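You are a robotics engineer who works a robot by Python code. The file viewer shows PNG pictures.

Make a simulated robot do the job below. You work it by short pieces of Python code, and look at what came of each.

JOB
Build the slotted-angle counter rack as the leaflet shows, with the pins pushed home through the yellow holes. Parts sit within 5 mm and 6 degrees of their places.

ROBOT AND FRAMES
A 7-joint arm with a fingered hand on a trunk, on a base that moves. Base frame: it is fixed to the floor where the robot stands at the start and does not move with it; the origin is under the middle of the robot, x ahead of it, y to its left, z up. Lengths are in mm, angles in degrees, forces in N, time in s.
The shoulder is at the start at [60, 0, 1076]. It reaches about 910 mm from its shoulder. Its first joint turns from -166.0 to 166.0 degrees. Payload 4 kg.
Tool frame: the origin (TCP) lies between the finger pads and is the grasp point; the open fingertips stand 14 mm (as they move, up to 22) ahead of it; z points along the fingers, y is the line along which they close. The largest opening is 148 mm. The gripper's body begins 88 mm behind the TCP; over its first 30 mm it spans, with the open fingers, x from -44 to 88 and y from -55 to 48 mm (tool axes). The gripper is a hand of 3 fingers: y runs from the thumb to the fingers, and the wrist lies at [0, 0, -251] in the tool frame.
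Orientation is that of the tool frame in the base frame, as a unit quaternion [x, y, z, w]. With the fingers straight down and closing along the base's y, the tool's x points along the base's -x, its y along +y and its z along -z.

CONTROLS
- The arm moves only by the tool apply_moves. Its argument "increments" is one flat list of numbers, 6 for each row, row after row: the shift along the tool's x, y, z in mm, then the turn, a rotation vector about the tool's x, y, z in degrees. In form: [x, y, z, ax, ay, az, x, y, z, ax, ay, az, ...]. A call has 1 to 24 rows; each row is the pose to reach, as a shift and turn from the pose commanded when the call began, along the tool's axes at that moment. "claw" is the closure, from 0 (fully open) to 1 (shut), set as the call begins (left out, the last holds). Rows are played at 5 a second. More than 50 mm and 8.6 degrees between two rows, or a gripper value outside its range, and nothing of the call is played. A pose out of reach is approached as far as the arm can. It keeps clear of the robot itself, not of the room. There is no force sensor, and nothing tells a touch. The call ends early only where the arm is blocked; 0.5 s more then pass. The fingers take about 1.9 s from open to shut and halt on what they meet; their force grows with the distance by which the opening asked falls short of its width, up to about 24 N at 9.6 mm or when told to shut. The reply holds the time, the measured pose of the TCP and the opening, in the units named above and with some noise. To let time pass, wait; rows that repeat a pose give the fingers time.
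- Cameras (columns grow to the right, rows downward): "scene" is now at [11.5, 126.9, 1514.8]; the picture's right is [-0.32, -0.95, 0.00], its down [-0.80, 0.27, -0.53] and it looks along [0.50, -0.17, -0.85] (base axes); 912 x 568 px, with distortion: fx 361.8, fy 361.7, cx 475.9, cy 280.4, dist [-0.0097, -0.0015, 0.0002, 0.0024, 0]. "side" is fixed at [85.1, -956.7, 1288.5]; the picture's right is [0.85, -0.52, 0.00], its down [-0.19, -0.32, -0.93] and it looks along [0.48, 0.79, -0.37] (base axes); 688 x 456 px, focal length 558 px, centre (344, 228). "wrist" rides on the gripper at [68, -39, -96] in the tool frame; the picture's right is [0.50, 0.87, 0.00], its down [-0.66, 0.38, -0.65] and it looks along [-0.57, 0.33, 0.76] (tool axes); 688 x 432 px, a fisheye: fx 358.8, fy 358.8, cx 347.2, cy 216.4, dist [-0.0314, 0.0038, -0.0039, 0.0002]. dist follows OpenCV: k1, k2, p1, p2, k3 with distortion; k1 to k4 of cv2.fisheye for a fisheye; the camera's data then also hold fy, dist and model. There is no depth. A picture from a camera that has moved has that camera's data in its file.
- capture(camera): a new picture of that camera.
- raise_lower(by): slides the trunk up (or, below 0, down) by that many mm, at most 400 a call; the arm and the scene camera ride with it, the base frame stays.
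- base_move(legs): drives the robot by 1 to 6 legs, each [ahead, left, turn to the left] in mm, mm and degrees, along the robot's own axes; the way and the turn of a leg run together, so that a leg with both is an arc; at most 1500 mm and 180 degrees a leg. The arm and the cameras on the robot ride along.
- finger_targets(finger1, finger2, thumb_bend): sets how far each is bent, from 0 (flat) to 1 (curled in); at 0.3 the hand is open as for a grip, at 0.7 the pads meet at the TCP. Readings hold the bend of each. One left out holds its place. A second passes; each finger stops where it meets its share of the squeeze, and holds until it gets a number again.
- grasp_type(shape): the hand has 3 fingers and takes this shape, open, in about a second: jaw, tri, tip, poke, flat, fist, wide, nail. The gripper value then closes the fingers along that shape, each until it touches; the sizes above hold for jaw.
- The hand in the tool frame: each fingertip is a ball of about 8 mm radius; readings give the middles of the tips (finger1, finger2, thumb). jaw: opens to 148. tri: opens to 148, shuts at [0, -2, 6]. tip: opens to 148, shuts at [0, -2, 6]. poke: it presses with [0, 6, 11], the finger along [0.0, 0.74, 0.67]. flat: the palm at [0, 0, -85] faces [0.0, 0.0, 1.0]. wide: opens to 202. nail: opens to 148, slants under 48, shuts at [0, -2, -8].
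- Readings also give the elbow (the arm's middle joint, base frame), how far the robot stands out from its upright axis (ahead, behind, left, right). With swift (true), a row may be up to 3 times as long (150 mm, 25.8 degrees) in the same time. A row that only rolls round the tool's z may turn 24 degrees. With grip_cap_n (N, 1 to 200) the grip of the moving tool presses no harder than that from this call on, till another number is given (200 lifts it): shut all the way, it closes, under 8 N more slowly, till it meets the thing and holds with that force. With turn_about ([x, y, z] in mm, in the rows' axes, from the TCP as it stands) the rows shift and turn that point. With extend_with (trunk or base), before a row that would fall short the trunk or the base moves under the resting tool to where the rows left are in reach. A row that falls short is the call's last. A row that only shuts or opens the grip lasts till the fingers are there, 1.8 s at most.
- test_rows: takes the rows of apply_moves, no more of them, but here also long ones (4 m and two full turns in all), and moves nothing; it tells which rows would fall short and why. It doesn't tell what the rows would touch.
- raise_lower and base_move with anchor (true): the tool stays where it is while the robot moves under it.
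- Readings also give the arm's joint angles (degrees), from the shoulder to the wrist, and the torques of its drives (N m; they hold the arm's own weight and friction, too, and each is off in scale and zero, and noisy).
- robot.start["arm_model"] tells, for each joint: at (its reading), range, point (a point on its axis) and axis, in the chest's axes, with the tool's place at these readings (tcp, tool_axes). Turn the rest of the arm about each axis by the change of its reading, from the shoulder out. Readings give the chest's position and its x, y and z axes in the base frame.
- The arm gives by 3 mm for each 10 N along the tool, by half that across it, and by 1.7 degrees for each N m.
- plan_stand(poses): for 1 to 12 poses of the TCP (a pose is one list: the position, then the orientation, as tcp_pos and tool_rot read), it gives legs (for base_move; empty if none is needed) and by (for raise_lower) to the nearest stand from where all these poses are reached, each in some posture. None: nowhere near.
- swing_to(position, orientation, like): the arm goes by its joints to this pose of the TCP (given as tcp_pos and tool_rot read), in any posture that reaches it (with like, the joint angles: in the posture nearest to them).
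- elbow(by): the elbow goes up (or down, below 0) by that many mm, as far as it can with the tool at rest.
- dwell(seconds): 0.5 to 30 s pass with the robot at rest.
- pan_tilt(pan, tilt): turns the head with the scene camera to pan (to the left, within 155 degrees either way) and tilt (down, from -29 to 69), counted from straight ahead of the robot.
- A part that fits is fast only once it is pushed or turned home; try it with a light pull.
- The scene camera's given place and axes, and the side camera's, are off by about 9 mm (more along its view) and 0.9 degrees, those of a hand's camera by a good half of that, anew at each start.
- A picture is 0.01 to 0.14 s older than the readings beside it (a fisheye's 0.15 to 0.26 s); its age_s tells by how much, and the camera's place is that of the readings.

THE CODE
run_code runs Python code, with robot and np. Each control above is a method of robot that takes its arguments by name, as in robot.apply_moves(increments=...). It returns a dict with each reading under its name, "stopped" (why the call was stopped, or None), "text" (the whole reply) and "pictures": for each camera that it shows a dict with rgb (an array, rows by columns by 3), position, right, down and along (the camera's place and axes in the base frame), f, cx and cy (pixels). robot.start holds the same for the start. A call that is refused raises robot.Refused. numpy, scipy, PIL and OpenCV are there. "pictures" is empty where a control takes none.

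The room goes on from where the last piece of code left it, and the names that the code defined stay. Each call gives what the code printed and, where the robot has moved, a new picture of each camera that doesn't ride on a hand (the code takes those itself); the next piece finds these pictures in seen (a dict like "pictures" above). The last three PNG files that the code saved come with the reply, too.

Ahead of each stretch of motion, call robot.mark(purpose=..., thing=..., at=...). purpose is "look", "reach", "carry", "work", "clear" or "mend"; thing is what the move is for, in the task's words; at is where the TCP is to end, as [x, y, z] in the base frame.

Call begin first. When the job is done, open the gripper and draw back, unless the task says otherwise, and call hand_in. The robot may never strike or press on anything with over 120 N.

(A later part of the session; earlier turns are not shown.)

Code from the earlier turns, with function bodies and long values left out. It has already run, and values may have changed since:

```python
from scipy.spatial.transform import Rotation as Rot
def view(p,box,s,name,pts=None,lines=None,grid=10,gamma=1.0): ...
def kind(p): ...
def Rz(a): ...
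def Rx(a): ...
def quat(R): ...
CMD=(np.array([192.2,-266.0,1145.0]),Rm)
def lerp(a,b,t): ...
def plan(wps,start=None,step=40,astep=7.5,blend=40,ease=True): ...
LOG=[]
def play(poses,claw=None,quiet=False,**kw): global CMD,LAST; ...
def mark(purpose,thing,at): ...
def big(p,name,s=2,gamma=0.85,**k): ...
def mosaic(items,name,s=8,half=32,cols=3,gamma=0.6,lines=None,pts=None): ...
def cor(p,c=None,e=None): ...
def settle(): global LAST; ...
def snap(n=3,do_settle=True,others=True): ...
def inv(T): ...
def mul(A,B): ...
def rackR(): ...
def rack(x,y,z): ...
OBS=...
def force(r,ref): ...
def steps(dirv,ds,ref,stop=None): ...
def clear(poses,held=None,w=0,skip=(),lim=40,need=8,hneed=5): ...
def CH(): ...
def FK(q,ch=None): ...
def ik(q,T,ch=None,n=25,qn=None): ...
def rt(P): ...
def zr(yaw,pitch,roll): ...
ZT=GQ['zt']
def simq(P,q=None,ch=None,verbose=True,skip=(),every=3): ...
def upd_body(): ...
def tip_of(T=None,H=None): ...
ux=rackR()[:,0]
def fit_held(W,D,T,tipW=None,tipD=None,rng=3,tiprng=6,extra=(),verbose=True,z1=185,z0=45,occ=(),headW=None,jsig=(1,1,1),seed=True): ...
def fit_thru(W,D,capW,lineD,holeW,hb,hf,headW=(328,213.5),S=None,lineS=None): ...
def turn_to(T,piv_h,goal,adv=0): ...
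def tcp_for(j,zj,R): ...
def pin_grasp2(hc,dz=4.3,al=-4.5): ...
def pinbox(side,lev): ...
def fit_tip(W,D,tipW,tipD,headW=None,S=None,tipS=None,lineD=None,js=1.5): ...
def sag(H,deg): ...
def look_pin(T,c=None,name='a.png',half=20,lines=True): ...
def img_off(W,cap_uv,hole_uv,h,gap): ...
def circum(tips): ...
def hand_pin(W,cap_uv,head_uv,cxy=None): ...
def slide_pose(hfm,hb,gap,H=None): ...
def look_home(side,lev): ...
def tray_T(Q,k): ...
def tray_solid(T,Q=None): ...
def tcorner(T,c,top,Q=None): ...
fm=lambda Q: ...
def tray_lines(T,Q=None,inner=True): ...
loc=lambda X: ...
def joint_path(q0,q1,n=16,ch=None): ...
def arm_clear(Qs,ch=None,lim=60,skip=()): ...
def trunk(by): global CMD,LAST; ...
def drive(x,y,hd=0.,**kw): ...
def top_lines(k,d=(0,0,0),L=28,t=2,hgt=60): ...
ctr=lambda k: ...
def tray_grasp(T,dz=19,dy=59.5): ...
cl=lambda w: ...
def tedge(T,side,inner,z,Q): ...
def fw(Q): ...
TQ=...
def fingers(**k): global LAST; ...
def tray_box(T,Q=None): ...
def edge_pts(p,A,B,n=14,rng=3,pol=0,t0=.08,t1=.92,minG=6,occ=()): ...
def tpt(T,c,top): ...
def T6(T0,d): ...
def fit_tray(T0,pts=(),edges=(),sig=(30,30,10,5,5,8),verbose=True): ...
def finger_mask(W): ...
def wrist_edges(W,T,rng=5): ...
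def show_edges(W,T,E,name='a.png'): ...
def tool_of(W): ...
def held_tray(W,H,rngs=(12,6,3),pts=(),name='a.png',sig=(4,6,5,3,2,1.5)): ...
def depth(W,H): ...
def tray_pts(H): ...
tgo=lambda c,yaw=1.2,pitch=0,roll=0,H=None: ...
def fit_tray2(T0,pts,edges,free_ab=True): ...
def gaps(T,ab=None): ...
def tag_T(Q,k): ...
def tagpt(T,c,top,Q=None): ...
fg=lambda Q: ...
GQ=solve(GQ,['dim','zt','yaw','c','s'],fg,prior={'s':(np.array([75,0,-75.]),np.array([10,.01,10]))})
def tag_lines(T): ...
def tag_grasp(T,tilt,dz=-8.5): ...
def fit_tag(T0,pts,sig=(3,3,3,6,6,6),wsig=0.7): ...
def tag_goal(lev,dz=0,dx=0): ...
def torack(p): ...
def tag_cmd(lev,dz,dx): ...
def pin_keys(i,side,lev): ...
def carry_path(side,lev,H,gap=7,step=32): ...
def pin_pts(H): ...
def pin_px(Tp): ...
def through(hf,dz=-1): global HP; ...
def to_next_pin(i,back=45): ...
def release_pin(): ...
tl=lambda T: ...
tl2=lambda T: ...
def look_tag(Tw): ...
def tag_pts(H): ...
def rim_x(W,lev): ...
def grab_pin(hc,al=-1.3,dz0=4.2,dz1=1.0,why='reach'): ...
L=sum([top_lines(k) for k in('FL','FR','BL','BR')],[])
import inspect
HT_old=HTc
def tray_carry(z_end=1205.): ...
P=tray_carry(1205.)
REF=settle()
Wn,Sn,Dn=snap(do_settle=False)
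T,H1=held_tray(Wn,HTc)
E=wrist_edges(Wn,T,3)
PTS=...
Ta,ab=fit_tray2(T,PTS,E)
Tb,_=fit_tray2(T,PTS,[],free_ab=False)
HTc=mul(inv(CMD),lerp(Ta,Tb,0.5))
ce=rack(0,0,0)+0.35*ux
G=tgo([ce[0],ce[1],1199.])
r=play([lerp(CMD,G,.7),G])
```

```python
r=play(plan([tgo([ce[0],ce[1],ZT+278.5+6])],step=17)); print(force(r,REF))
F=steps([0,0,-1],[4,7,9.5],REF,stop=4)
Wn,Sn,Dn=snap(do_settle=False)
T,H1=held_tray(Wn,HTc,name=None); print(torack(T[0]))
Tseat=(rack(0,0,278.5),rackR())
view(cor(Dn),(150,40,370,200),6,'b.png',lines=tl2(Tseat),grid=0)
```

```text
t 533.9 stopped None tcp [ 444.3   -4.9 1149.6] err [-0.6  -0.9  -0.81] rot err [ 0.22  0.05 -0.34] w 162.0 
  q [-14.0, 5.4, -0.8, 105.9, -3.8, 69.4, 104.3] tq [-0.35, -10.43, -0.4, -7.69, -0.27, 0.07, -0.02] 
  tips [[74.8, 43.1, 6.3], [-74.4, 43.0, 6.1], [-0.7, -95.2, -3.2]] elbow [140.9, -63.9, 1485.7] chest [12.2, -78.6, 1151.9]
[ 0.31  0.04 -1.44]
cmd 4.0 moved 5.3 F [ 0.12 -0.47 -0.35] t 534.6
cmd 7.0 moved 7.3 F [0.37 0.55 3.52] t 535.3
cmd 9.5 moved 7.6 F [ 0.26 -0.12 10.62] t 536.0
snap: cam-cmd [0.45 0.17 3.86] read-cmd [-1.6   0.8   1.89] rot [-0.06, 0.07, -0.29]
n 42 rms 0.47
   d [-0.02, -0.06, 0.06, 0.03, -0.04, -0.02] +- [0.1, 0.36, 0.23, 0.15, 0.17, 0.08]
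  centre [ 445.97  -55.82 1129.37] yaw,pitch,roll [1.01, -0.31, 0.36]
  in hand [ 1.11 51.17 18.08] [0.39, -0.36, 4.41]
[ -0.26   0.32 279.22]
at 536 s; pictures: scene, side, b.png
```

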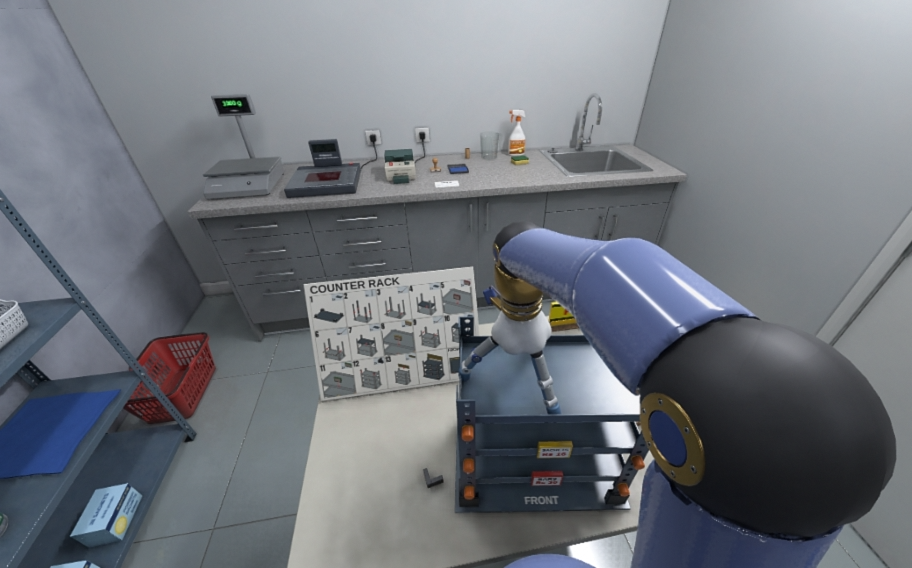

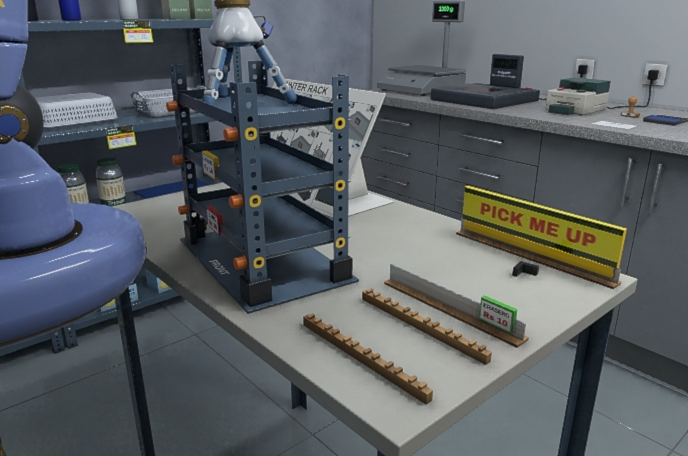

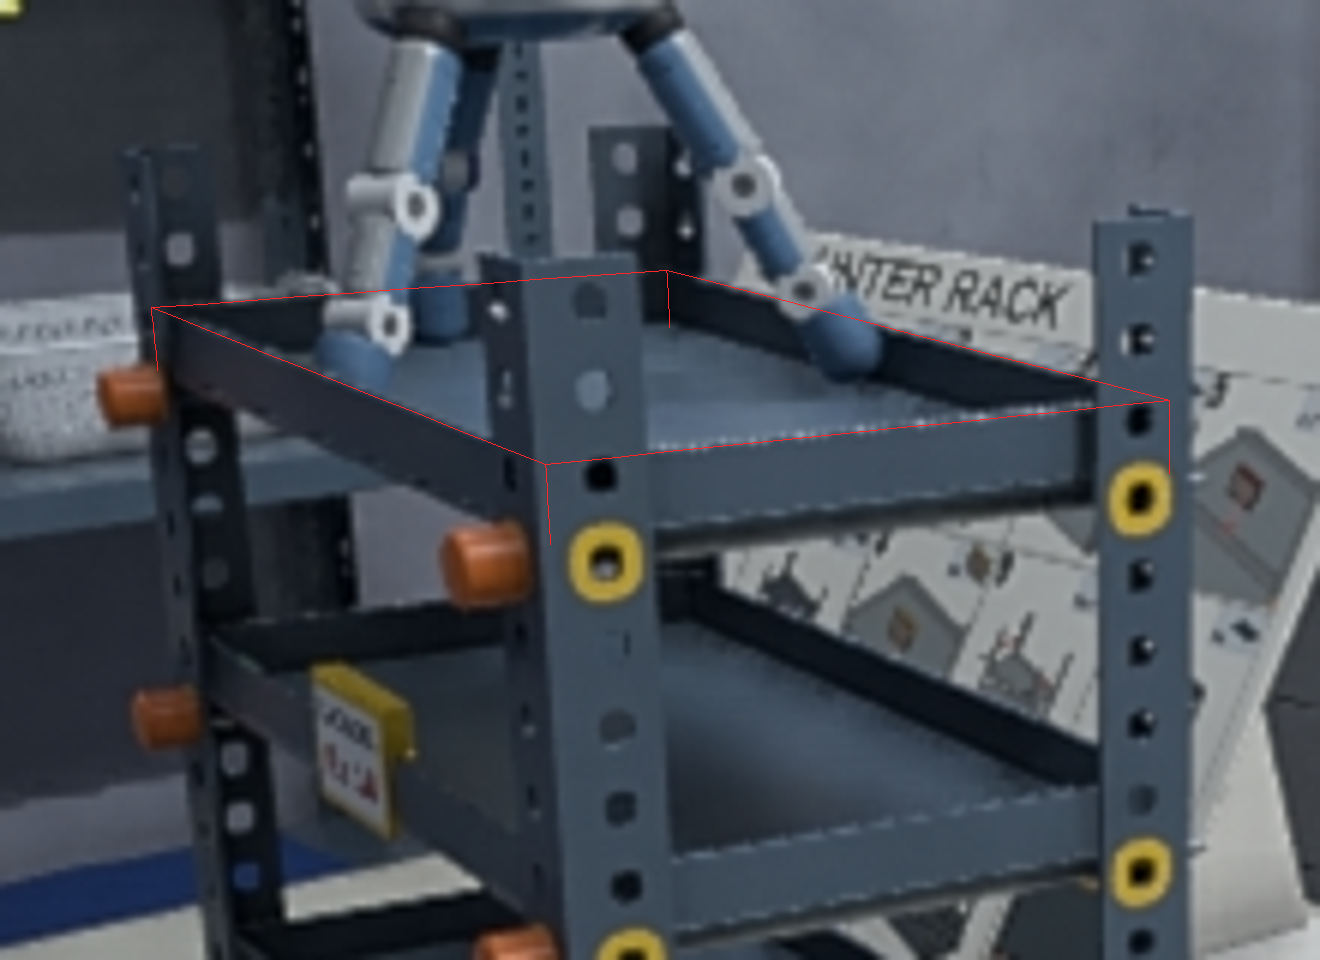

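```python
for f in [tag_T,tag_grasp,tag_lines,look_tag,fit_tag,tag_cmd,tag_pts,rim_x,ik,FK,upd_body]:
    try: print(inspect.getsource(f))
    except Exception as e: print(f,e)
print(OBS['tray1'],OBS['tag1'],OBS['tags'],OBS['header'],OBS['leaflet'])
print(GQ)
# recent history of the yellow tag
for c,r in LOG[-140:-20]:
    print(r['clock'],np.round(c[0]),np.round(Rot.from_matrix(c[1]@Rx(180)).as_euler('ZYX',degrees=True)).tolist(),r['robot x, y, heading'],r.get('opening'))
```

```text
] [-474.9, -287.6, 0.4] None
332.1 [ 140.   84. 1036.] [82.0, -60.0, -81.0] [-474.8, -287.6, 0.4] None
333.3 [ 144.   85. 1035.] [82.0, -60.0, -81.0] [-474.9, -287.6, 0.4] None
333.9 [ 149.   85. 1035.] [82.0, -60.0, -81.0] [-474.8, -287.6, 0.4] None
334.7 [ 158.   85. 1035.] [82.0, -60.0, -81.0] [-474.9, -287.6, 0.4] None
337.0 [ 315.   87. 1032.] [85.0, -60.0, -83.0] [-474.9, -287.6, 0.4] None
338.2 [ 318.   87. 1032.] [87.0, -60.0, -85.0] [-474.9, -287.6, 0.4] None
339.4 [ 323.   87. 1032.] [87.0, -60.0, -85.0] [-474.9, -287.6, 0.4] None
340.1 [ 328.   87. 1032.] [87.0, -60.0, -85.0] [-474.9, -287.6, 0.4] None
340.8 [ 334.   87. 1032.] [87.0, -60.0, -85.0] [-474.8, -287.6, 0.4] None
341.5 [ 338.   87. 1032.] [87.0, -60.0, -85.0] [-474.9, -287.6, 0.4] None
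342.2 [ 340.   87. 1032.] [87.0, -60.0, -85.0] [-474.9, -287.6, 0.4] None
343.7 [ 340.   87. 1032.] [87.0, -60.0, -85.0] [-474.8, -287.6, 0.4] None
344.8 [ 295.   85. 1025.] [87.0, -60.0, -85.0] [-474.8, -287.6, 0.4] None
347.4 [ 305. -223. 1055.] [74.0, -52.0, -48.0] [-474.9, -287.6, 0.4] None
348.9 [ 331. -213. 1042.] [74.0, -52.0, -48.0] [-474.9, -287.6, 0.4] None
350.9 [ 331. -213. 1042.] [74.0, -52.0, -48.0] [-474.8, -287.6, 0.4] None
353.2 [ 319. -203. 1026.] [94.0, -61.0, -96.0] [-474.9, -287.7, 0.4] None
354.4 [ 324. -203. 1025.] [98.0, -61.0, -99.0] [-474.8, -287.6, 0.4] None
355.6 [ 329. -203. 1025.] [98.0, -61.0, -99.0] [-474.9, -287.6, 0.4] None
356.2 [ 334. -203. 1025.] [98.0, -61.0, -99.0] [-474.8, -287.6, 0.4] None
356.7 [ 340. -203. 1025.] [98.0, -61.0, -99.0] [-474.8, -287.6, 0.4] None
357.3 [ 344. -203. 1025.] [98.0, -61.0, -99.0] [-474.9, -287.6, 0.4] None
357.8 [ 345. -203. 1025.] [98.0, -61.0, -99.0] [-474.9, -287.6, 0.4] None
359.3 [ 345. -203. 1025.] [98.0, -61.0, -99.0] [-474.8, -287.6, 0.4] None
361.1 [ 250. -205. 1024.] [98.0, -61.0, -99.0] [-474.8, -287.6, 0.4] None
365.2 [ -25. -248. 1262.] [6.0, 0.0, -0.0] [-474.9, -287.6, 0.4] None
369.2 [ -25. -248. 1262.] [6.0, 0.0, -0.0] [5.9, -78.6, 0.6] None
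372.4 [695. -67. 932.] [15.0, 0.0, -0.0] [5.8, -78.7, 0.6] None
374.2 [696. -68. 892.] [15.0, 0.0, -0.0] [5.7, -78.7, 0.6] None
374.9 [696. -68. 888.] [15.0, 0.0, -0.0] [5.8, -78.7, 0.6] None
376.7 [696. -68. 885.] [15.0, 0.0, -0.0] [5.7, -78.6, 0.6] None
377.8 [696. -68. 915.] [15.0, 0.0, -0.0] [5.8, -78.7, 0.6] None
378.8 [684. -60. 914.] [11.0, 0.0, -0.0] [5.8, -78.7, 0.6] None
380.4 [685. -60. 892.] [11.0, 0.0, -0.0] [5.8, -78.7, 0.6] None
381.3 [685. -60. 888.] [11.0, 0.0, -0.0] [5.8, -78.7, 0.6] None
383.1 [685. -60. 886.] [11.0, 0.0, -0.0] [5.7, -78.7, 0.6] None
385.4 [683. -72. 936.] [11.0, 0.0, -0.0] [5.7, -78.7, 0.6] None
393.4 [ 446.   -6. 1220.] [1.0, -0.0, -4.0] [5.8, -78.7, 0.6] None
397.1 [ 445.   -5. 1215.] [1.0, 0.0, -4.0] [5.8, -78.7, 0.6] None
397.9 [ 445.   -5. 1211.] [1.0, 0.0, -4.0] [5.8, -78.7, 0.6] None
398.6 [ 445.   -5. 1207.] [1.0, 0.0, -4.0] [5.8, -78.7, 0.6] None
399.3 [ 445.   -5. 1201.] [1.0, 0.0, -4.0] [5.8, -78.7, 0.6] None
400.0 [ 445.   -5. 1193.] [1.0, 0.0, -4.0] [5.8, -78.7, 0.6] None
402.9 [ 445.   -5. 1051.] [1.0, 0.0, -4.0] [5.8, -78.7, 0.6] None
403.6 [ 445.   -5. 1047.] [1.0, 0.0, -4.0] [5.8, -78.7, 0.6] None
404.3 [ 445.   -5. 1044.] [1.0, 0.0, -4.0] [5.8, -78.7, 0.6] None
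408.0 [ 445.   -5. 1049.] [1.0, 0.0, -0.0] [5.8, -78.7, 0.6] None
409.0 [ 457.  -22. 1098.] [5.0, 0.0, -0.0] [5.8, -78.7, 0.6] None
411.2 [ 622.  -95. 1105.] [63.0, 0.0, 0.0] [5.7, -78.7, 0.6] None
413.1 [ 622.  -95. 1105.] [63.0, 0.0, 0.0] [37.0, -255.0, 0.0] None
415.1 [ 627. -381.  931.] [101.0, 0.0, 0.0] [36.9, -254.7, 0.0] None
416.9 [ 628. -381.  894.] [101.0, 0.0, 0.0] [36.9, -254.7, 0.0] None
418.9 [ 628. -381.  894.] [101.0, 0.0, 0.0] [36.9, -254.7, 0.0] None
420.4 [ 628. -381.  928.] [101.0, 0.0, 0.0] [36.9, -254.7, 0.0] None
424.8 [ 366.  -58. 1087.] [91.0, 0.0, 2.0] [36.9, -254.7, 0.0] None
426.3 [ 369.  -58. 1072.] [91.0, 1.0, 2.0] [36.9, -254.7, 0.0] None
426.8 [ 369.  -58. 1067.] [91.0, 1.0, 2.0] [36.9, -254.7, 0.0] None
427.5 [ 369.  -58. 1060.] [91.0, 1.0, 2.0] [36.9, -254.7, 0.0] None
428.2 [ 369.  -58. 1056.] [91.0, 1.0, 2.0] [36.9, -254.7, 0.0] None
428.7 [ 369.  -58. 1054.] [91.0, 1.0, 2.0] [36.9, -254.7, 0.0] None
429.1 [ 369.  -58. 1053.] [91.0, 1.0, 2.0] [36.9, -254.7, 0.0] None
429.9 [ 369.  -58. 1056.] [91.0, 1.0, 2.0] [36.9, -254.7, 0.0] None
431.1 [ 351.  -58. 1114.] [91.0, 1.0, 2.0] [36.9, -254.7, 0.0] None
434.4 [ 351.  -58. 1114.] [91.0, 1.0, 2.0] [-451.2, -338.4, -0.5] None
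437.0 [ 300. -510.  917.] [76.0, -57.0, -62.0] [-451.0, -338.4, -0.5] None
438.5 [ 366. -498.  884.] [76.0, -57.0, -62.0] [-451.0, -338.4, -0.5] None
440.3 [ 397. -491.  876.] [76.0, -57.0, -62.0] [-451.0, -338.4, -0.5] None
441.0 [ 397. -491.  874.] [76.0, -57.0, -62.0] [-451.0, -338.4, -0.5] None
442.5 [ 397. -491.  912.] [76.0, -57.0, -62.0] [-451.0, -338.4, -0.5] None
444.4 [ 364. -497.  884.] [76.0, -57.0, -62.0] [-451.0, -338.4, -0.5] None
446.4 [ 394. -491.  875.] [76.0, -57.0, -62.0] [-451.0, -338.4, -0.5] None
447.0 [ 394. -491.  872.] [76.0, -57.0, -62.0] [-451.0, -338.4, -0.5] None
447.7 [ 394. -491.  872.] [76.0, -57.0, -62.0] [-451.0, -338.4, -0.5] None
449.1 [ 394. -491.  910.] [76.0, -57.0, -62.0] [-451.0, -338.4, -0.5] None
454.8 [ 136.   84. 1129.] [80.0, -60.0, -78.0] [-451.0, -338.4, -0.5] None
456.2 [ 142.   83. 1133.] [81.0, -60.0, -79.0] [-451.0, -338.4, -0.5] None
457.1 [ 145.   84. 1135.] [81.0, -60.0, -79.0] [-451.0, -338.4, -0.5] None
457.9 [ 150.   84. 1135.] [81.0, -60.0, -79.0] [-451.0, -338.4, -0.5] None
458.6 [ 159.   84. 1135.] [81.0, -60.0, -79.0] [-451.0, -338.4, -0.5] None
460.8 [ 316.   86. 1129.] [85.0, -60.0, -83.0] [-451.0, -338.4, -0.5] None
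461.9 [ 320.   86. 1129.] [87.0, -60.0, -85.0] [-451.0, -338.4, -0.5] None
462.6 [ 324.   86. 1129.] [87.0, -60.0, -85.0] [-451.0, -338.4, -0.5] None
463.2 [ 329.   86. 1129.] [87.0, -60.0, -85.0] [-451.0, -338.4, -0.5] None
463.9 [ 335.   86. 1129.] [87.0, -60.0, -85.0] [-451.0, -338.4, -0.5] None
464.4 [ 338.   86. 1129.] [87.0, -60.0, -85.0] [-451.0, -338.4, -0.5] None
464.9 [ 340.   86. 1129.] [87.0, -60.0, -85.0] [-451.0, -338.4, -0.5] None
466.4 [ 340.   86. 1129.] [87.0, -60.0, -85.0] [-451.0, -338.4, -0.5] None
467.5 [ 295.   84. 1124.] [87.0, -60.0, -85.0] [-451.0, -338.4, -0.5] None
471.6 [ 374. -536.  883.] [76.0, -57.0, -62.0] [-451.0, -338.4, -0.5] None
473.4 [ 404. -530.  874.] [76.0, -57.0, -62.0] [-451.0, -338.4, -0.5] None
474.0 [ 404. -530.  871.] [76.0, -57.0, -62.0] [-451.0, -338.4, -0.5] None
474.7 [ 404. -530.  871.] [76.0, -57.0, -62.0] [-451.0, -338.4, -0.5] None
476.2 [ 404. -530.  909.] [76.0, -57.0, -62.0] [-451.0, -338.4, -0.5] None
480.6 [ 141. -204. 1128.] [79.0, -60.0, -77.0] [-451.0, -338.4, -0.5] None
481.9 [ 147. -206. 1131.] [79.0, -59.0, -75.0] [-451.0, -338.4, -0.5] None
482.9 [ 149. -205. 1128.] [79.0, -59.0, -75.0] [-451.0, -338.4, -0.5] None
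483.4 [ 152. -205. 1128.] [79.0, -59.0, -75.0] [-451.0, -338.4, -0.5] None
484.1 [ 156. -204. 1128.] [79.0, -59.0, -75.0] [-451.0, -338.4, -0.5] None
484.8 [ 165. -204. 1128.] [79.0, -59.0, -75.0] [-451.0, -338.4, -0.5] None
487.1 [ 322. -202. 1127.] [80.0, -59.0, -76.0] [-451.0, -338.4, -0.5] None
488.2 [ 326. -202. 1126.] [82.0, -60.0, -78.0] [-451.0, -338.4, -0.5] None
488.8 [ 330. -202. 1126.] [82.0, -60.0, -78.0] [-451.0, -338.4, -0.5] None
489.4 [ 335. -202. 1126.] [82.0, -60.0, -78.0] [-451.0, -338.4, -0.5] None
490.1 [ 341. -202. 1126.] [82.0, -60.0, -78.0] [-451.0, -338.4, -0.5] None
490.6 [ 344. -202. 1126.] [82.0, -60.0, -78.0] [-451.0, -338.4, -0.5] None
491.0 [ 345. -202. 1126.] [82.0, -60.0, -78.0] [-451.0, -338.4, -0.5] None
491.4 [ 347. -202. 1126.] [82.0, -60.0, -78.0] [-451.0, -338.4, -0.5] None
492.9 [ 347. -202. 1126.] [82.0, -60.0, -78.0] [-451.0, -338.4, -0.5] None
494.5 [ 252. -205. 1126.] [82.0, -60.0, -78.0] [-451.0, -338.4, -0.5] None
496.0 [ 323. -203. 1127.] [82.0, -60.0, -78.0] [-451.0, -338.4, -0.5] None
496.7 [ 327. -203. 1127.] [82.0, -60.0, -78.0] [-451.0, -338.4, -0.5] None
at 536 s; pictures: none, as the robot has not moved
```

```python
OBS['tray2']=(OBS['tray1'][0]+[0,0,100],OBS['tray1'][1],OBS['tray1'][2])
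TG=tag_T(GQ,2); gt=tag_grasp(TG,0); gt=(gt[0]+gt[1]@[0,1,0],gt[1]); print(gt[0])
OBS['tags']=(np.array([624.45,-381.6,866.]),OBS['tags'][1],np.array([12,135,16.]))
p0,R0=CMD[0].copy(),CMD[1]
Rl=zr(1.2,0,180); pf=p0+R0@[0,43,6]; rel=(pf-Rl@[0,43,6]+[0,0,2.5],Rl)
endp=(np.array([470,-45,1235.]),zr(31,0,180))
P1=plan.__defaults__; 
CMD_save=CMD; CMD=rel
Pa=plan([(rel[0]+[0,0,45],Rl,15),endp],step=30); CMD=CMD_save
clear(Pa[2:],w=144); 
mark('clear','tray',endp[0])
r=play([lerp(CMD,rel,.5),rel,rel],claw=cl(144)); print(force(r,REF))
assert max(abs(np.array(r['fingertips'])[:2,0]))<72.5
print([np.round(p[0]) for p in Pa])
r=play(Pa[:2]); r=play(Pa[2:],claw=cl(34))
print(r['text'])
```

```text
[ 644.28 -465.15  893.81]
5 rows; clearances {('tray2', 'hand'): (39, 0.0, 5)}
t 537.6 stopped None tcp [ 444.8   -4.2 1145.5] err [ 0.19  0.12 -0.93] rot err [-0.23 -0.12 -0.17] w 138.7 
  q [-12.4, 5.0, -1.4, 106.9, -0.2, 68.0, 100.2] tq [-0.4, -8.21, -0.37, -5.75, 0.02, 0.28, 0.01] 
  tips [[74.4, 42.5, 3.9], [-73.4, 43.3, 5.5], [-0.3, -78.2, 5.9]] elbow [135.1, -62.4, 1483.6] chest [11.6, -77.2, 1150.9]
[ 1.29 -0.68  4.17]
Traceback (most recent call last):
  File "code271", line 13, in <module>
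    assert max(abs(np.array(r['fingertips'])[:2,0]))<72.5
           ^^^^^^^^^^^^^^^^^^^^^^^^^^^^^^^^^^^^^^^^^^^^^^
AssertionError
at 538 s; pictures: scene, side
```

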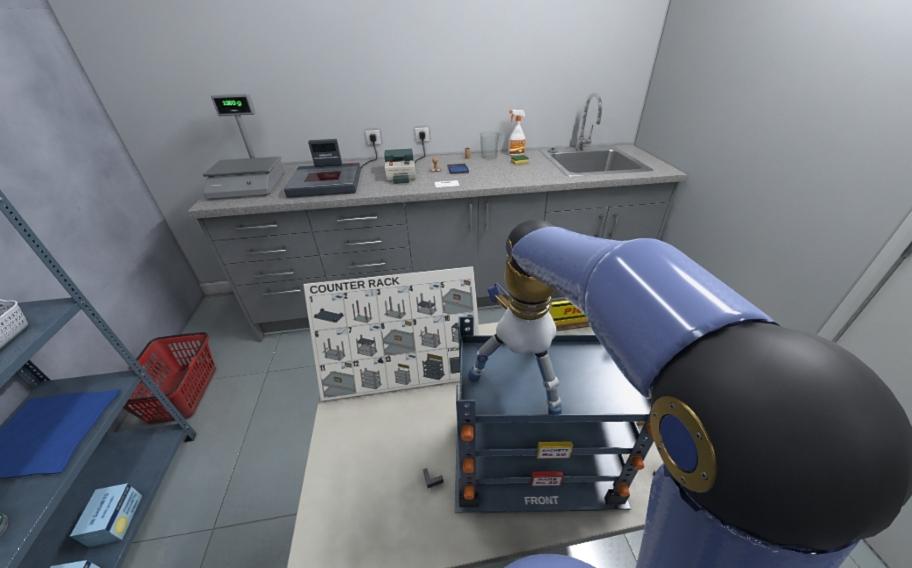

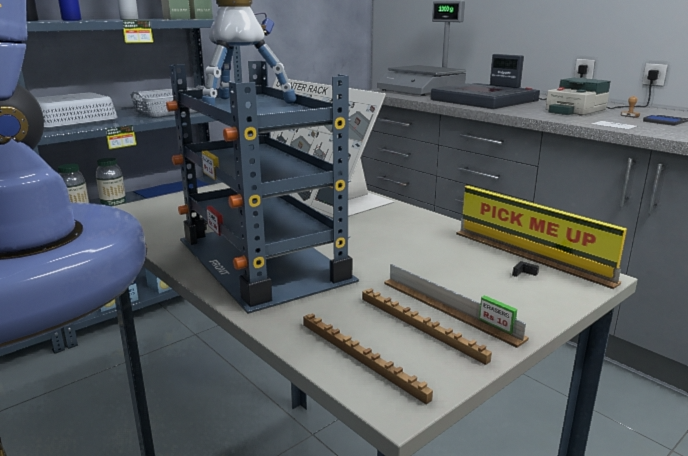

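```python
r=play([(rel[0]+[0,0,4],Rl)]*2,claw=cl(130)); print(force(r,REF))
assert max(abs(np.array(r['fingertips'])[:2,0]))<71
Pa=plan([(rel[0]+[0,0,45],Rl,15),endp],step=30); clear(Pa[1:],w=130)
r=play(Pa,claw=cl(34))
print(r['text'])
```

```text
t 538.7 stopped None tcp [ 446.6   -4.6 1149.1] err [ 1.99 -0.28 -1.33] rot err [-0.23 -0.12 -0.17] w 132.0 
  q [-12.3, 5.0, -1.5, 106.3, 0.0, 68.6, 100.0] tq [-0.31, -8.43, -0.39, -6.7, 0.0, -0.01, -0.02] 
  tips [[59.8, 35.9, 6.5], [-59.9, 35.0, 7.0], [-0.6, -72.8, 7.1]] elbow [135.5, -63.0, 1485.0] chest [11.3, -77.1, 1151.1]
[ 0.07 -0.84  3.13]
6 rows; clearances {('tray2', 'hand'): (26, 0.0, 5)}
t 540.6 stopped None tcp [ 469.7  -46.3 1234.8] err [-0.3 -1.3 -0.2] rot err [ 0.08  0.14 -0.04] w 37.7 
  q [-7.1, 6.5, -3.1, 89.4, 0.3, 84.1, 63.3] tq [-0.84, -8.85, -0.51, -6.59, -0.04, -0.04, 0.01] 
  tips [[19.6, 10.7, 5.7], [-20.5, 11.8, 5.4], [-0.3, -28.3, 5.1]] elbow [147.3, -69.5, 1484.9] chest [11.4, -77.2, 1151.1]
clock: 540.6
tcp_pos: [469.7, -46.3, 1234.8]
tool_rot: [0.964, 0.267, -0.001, -0.001]
gripper_width: 37.7
shape: wide
bend: [0.62, 0.62, 0.59]
fingertips: [[19.6, 10.7, 5.7], [-20.5, 11.8, 5.4], [-0.3, -28.3, 5.1]]
joint angles: [-7.1, 6.5, -3.1, 89.4, 0.3, 84.1, 63.3]
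joint torques: [-0.84, -8.85, -0.51, -6.59, -0.04, -0.04, 0.01]
elbow: [147.3, -69.5, 1484.9]
joints allow a turn about the tool's z of: [110.0, -240.0]
trunk travel left (down, up): [-587.0, 3.0]
robot x, y, heading: [9.0, -77.2, 0.5]
stands out: [523.0, 330.0, 329.0, 291.0]
chest position: [11.4, -77.2, 1151.1]
chest axes: [[1.0, 0.0051, -0.0001], [-0.0051, 1.0, -0.0001], [0.0001, 0.0001, 1.0]]
head pan, tilt: [0.1, 35.9]
at 541 s; pictures: scene, side
```

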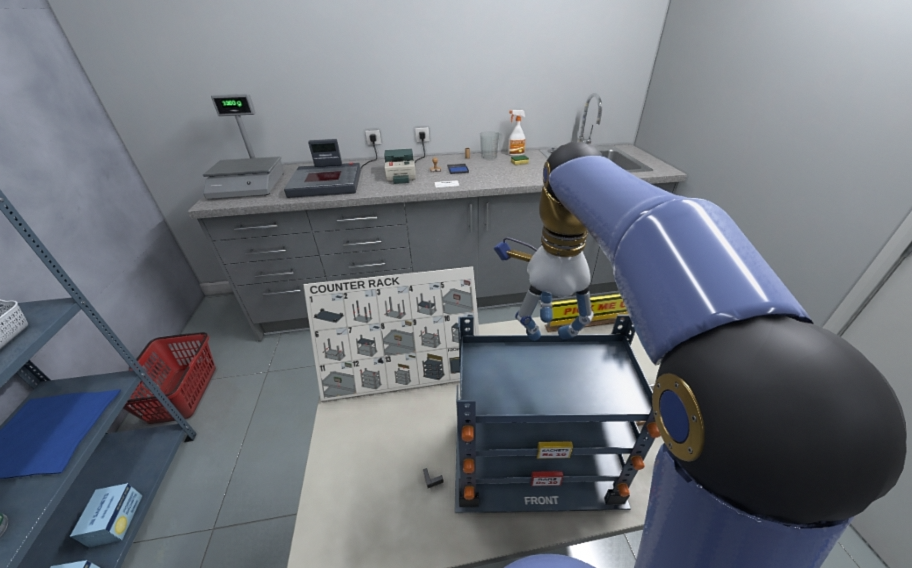

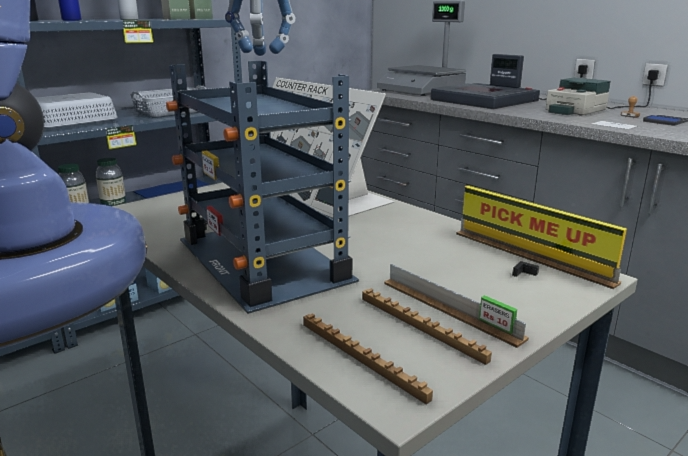

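```python
Wa,Sa,Da=snap(n=10,do_settle=False)
big(cor(Wa),'a.png',s=2)
mosaic([(cor(Sa),np.array([388,165,860.])),(cor(Da),np.array([822,-342,860.]))],'b.png',s=18,half=18,cols=2,gamma=0.5)
view(cor(Da),(440,170,650,310),6,'c.png',grid=10)
for yaw in (10.7,):
  for roll in (90,-90):
    for pit in (0,10,20):
        R=Rz(yaw)@zr(0,pit,roll)
        print(roll,pit,robot.plan_stand(poses=[[891,-306,940]+quat(R),[891,-306,1000]+quat(R)])['text'][:200])
```

```text
snap: cam-cmd [-0.32 -1.62 -0.18] read-cmd [-0.3 -1.3 -0.2] rot [-0.08, 0.02, -0.13]
90 0 legs: [[600.0, -675.0, 0.0]]
by: 0.0
90 10 legs: [[600.0, -675.0, 0.0]]
by: 0.0
90 20 legs: [[600.0, -675.0, 0.0]]
by: 0.0
-90 0 legs: [[600.0, -675.0, 0.0]]
by: 0.0
-90 10 legs: [[600.0, -675.0, 0.0]]
by: 0.0
-90 20 legs: [[600.0, -675.0, 0.0]]
by: 0.0
at 541 s; pictures: scene, side, a.png, b.png, c.png
```

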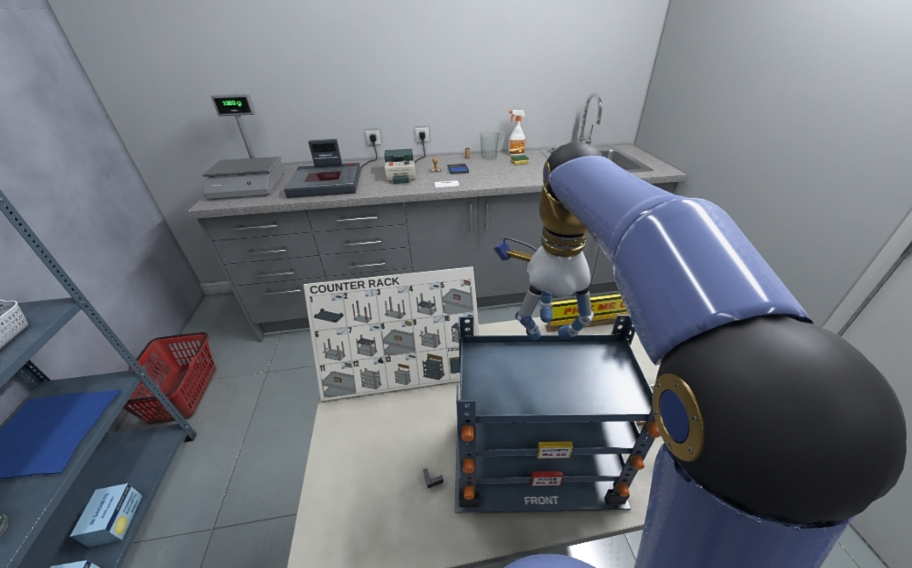

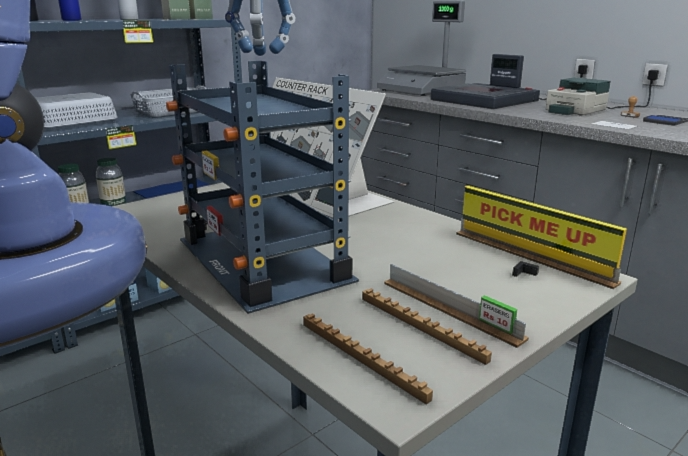

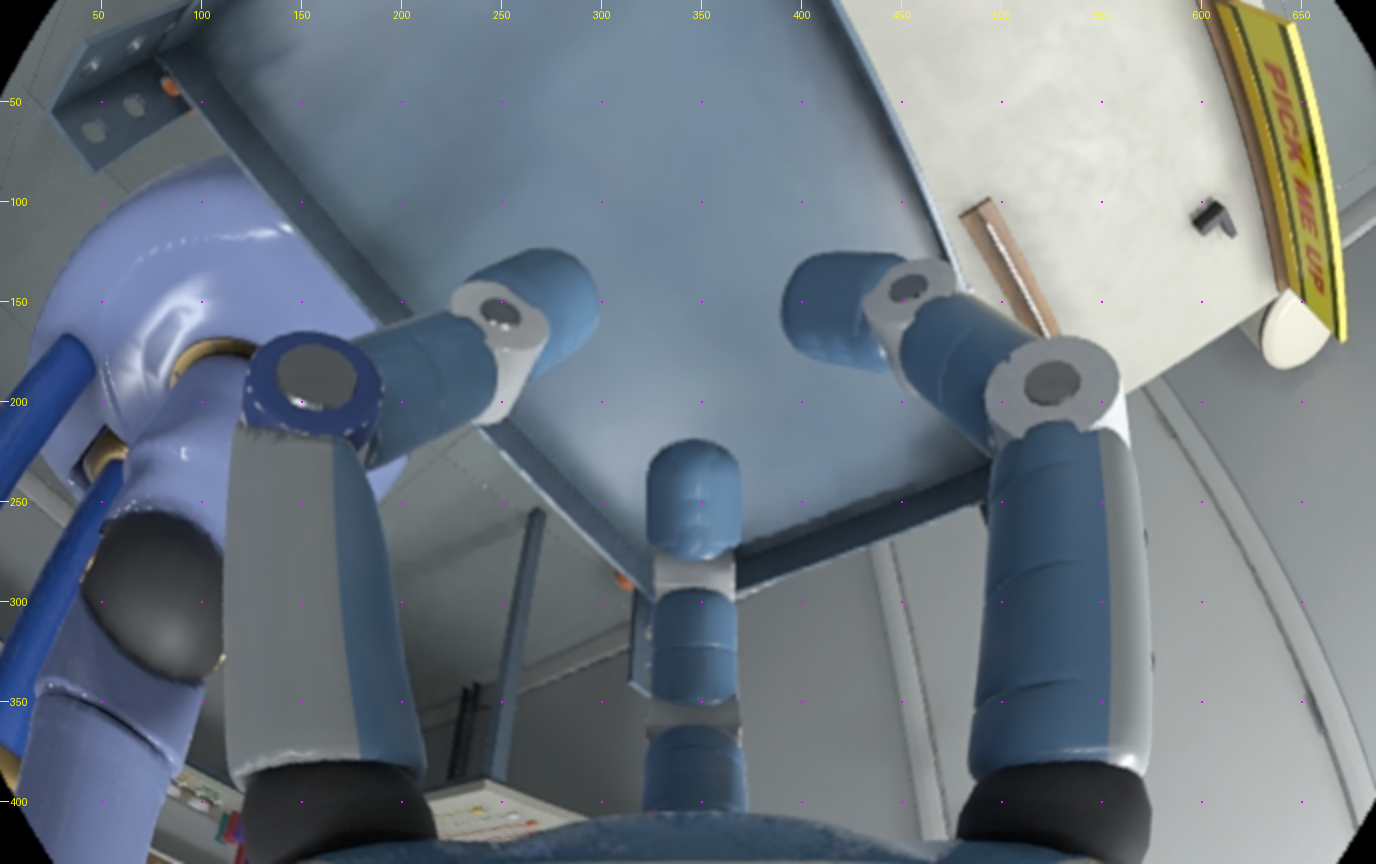

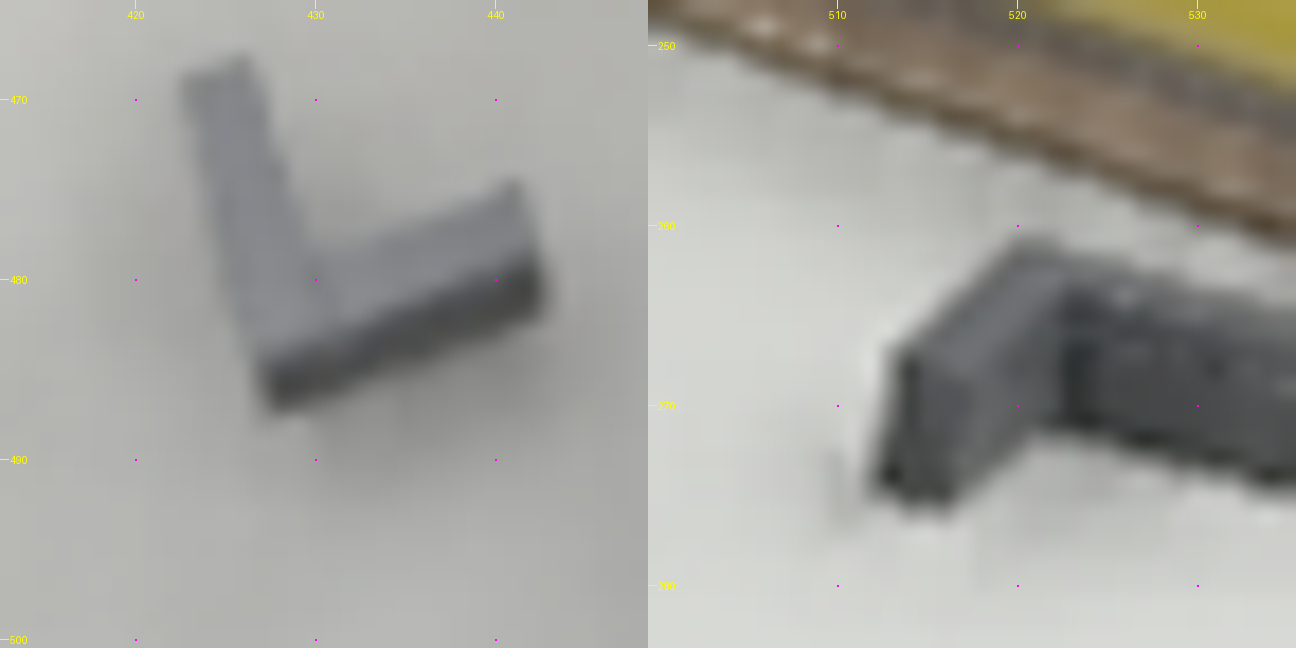

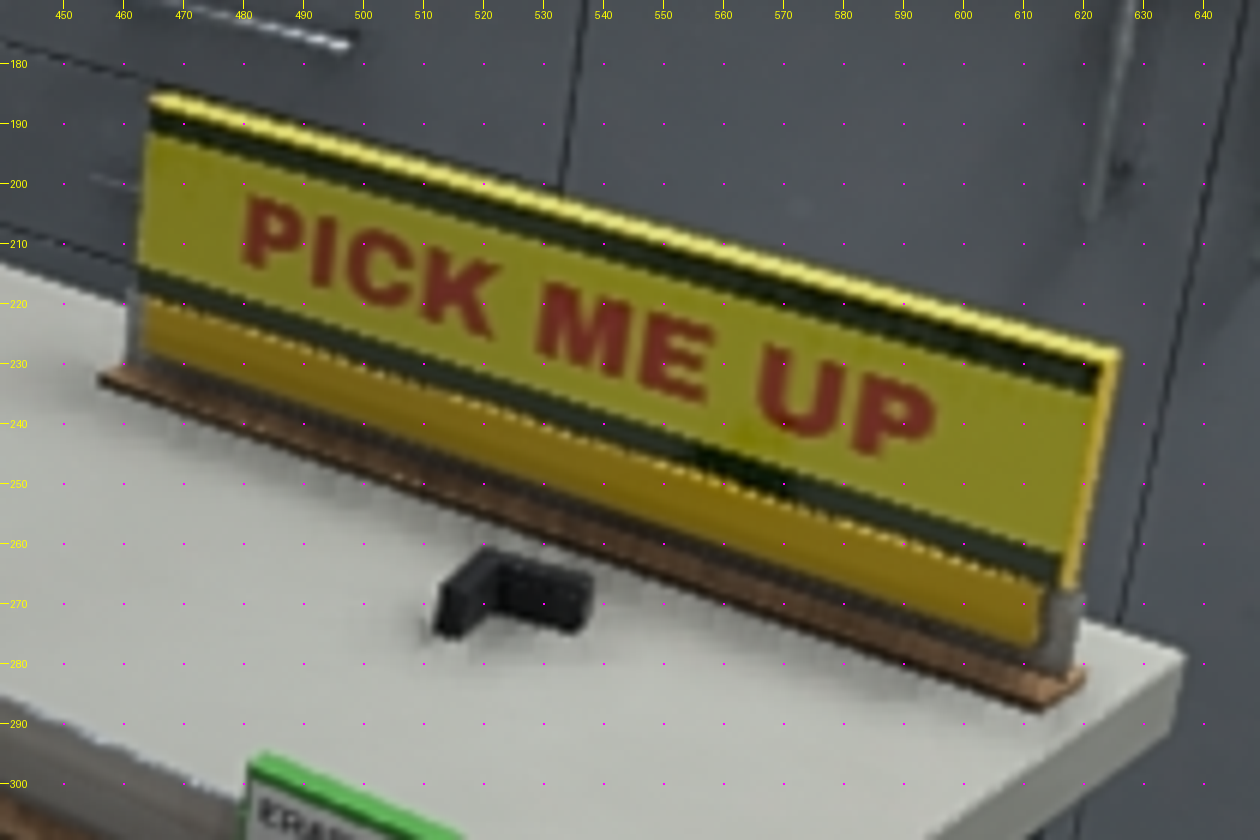

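```python
hov=(gt[0]+[0,0,37],gt[1])
mark('reach','green tag',hov[0])
r=drive(48,-325,0.)
P=plan([(np.array([600,-400,1130.]),Rz(70)@zr(0,0,180),80),(hov[0]+[0,0,45],hov[1],25),hov],step=42,astep=8)
clear(P,w=34); Qs=simq(P); arm_clear(Qs); rt(P)
```

```text
base [  9.  -77.2   0.5] -> [52.5, -327.9, -0.5] None tcp [ 508.7 -297.5 1234.2] chest [48.8, -325.6, 1151.8]
12 rows; clearances {('tags', 'hand'): (34, 11.0, 5), ('pins', 'hand'): (39, 11.0, 15)}
0 [-6  8 -4 89  0 83 58] err 0.0 elbow [ 192. -320. 1480.]
3 [ 2 19 -4 86  1 75 26] err 0.0 elbow [ 250. -333. 1460.]
6 [ 9 31 -2 83  1 67 -2] err 0.0 elbow [ 309. -361. 1422.]
9 [ 16  45   2  79  -2  57 -24] err 0.0 elbow [ 362. -396. 1366.]
11 [ 16  48   2  80  -2  52 -24] err 0.0 elbow [ 373. -400. 1350.]
forearm clearance {} max q4 89
arm clearance {}
every row is in reach
at 543 s; pictures: scene, side
```

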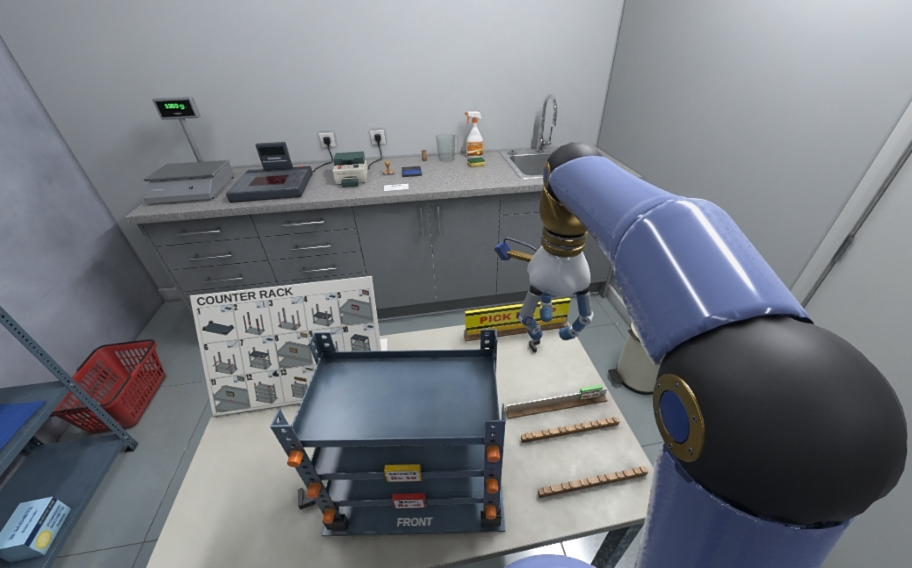

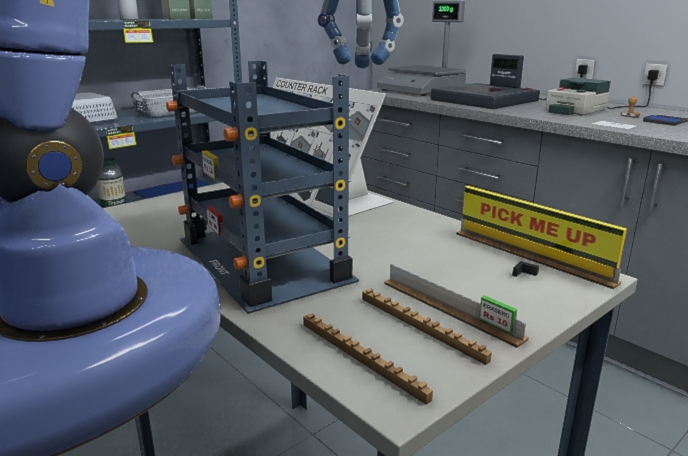

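```python
Wb,Sb,Db=snap(n=6,do_settle=False)
r=play(P); REF=settle()
Wn,Sn,Dn=snap(do_settle=False)
big(cor(Wn),'a.png',s=2,lines=tag_lines(TG))
mosaic([(cor(Wn),tagpt(TG,'FL',1)),(cor(Wn),tagpt(TG,'FR',1)),(cor(Dn),TG[0]-[0,0,15])],'b.png',s=8,half=30,lines=tag_lines(TG),gamma=0.8)
```

```text
snap: cam-cmd [-1.56 -0.65  0.47] read-cmd [0. 0. 0.] rot [0.01, -0.02, -0.11]
t 545.4 stopped None tcp [ 646.1 -465.   931.6] err [1.82 0.15 0.79] rot err [ 0.09 -0.07  0.03] w 32.9 
  q [16.0, 48.1, 2.5, 79.4, -2.2, 52.6, -23.8] tq [-0.31, -18.13, -0.18, -5.64, -0.02, -0.01, 0.03] 
  tips [[21.8, 12.1, 5.9], [-21.8, 11.4, 6.4], [-0.1, -24.9, 5.8]] elbow [372.1, -399.5, 1349.2] chest [49.3, -325.5, 1151.9]
snap: cam-cmd [0.16 0.23 1.55] read-cmd [1.82 0.15 1.19] rot [-0.01, -0.05, -0.18]
at 546 s; pictures: scene, side, a.png, b.png
```

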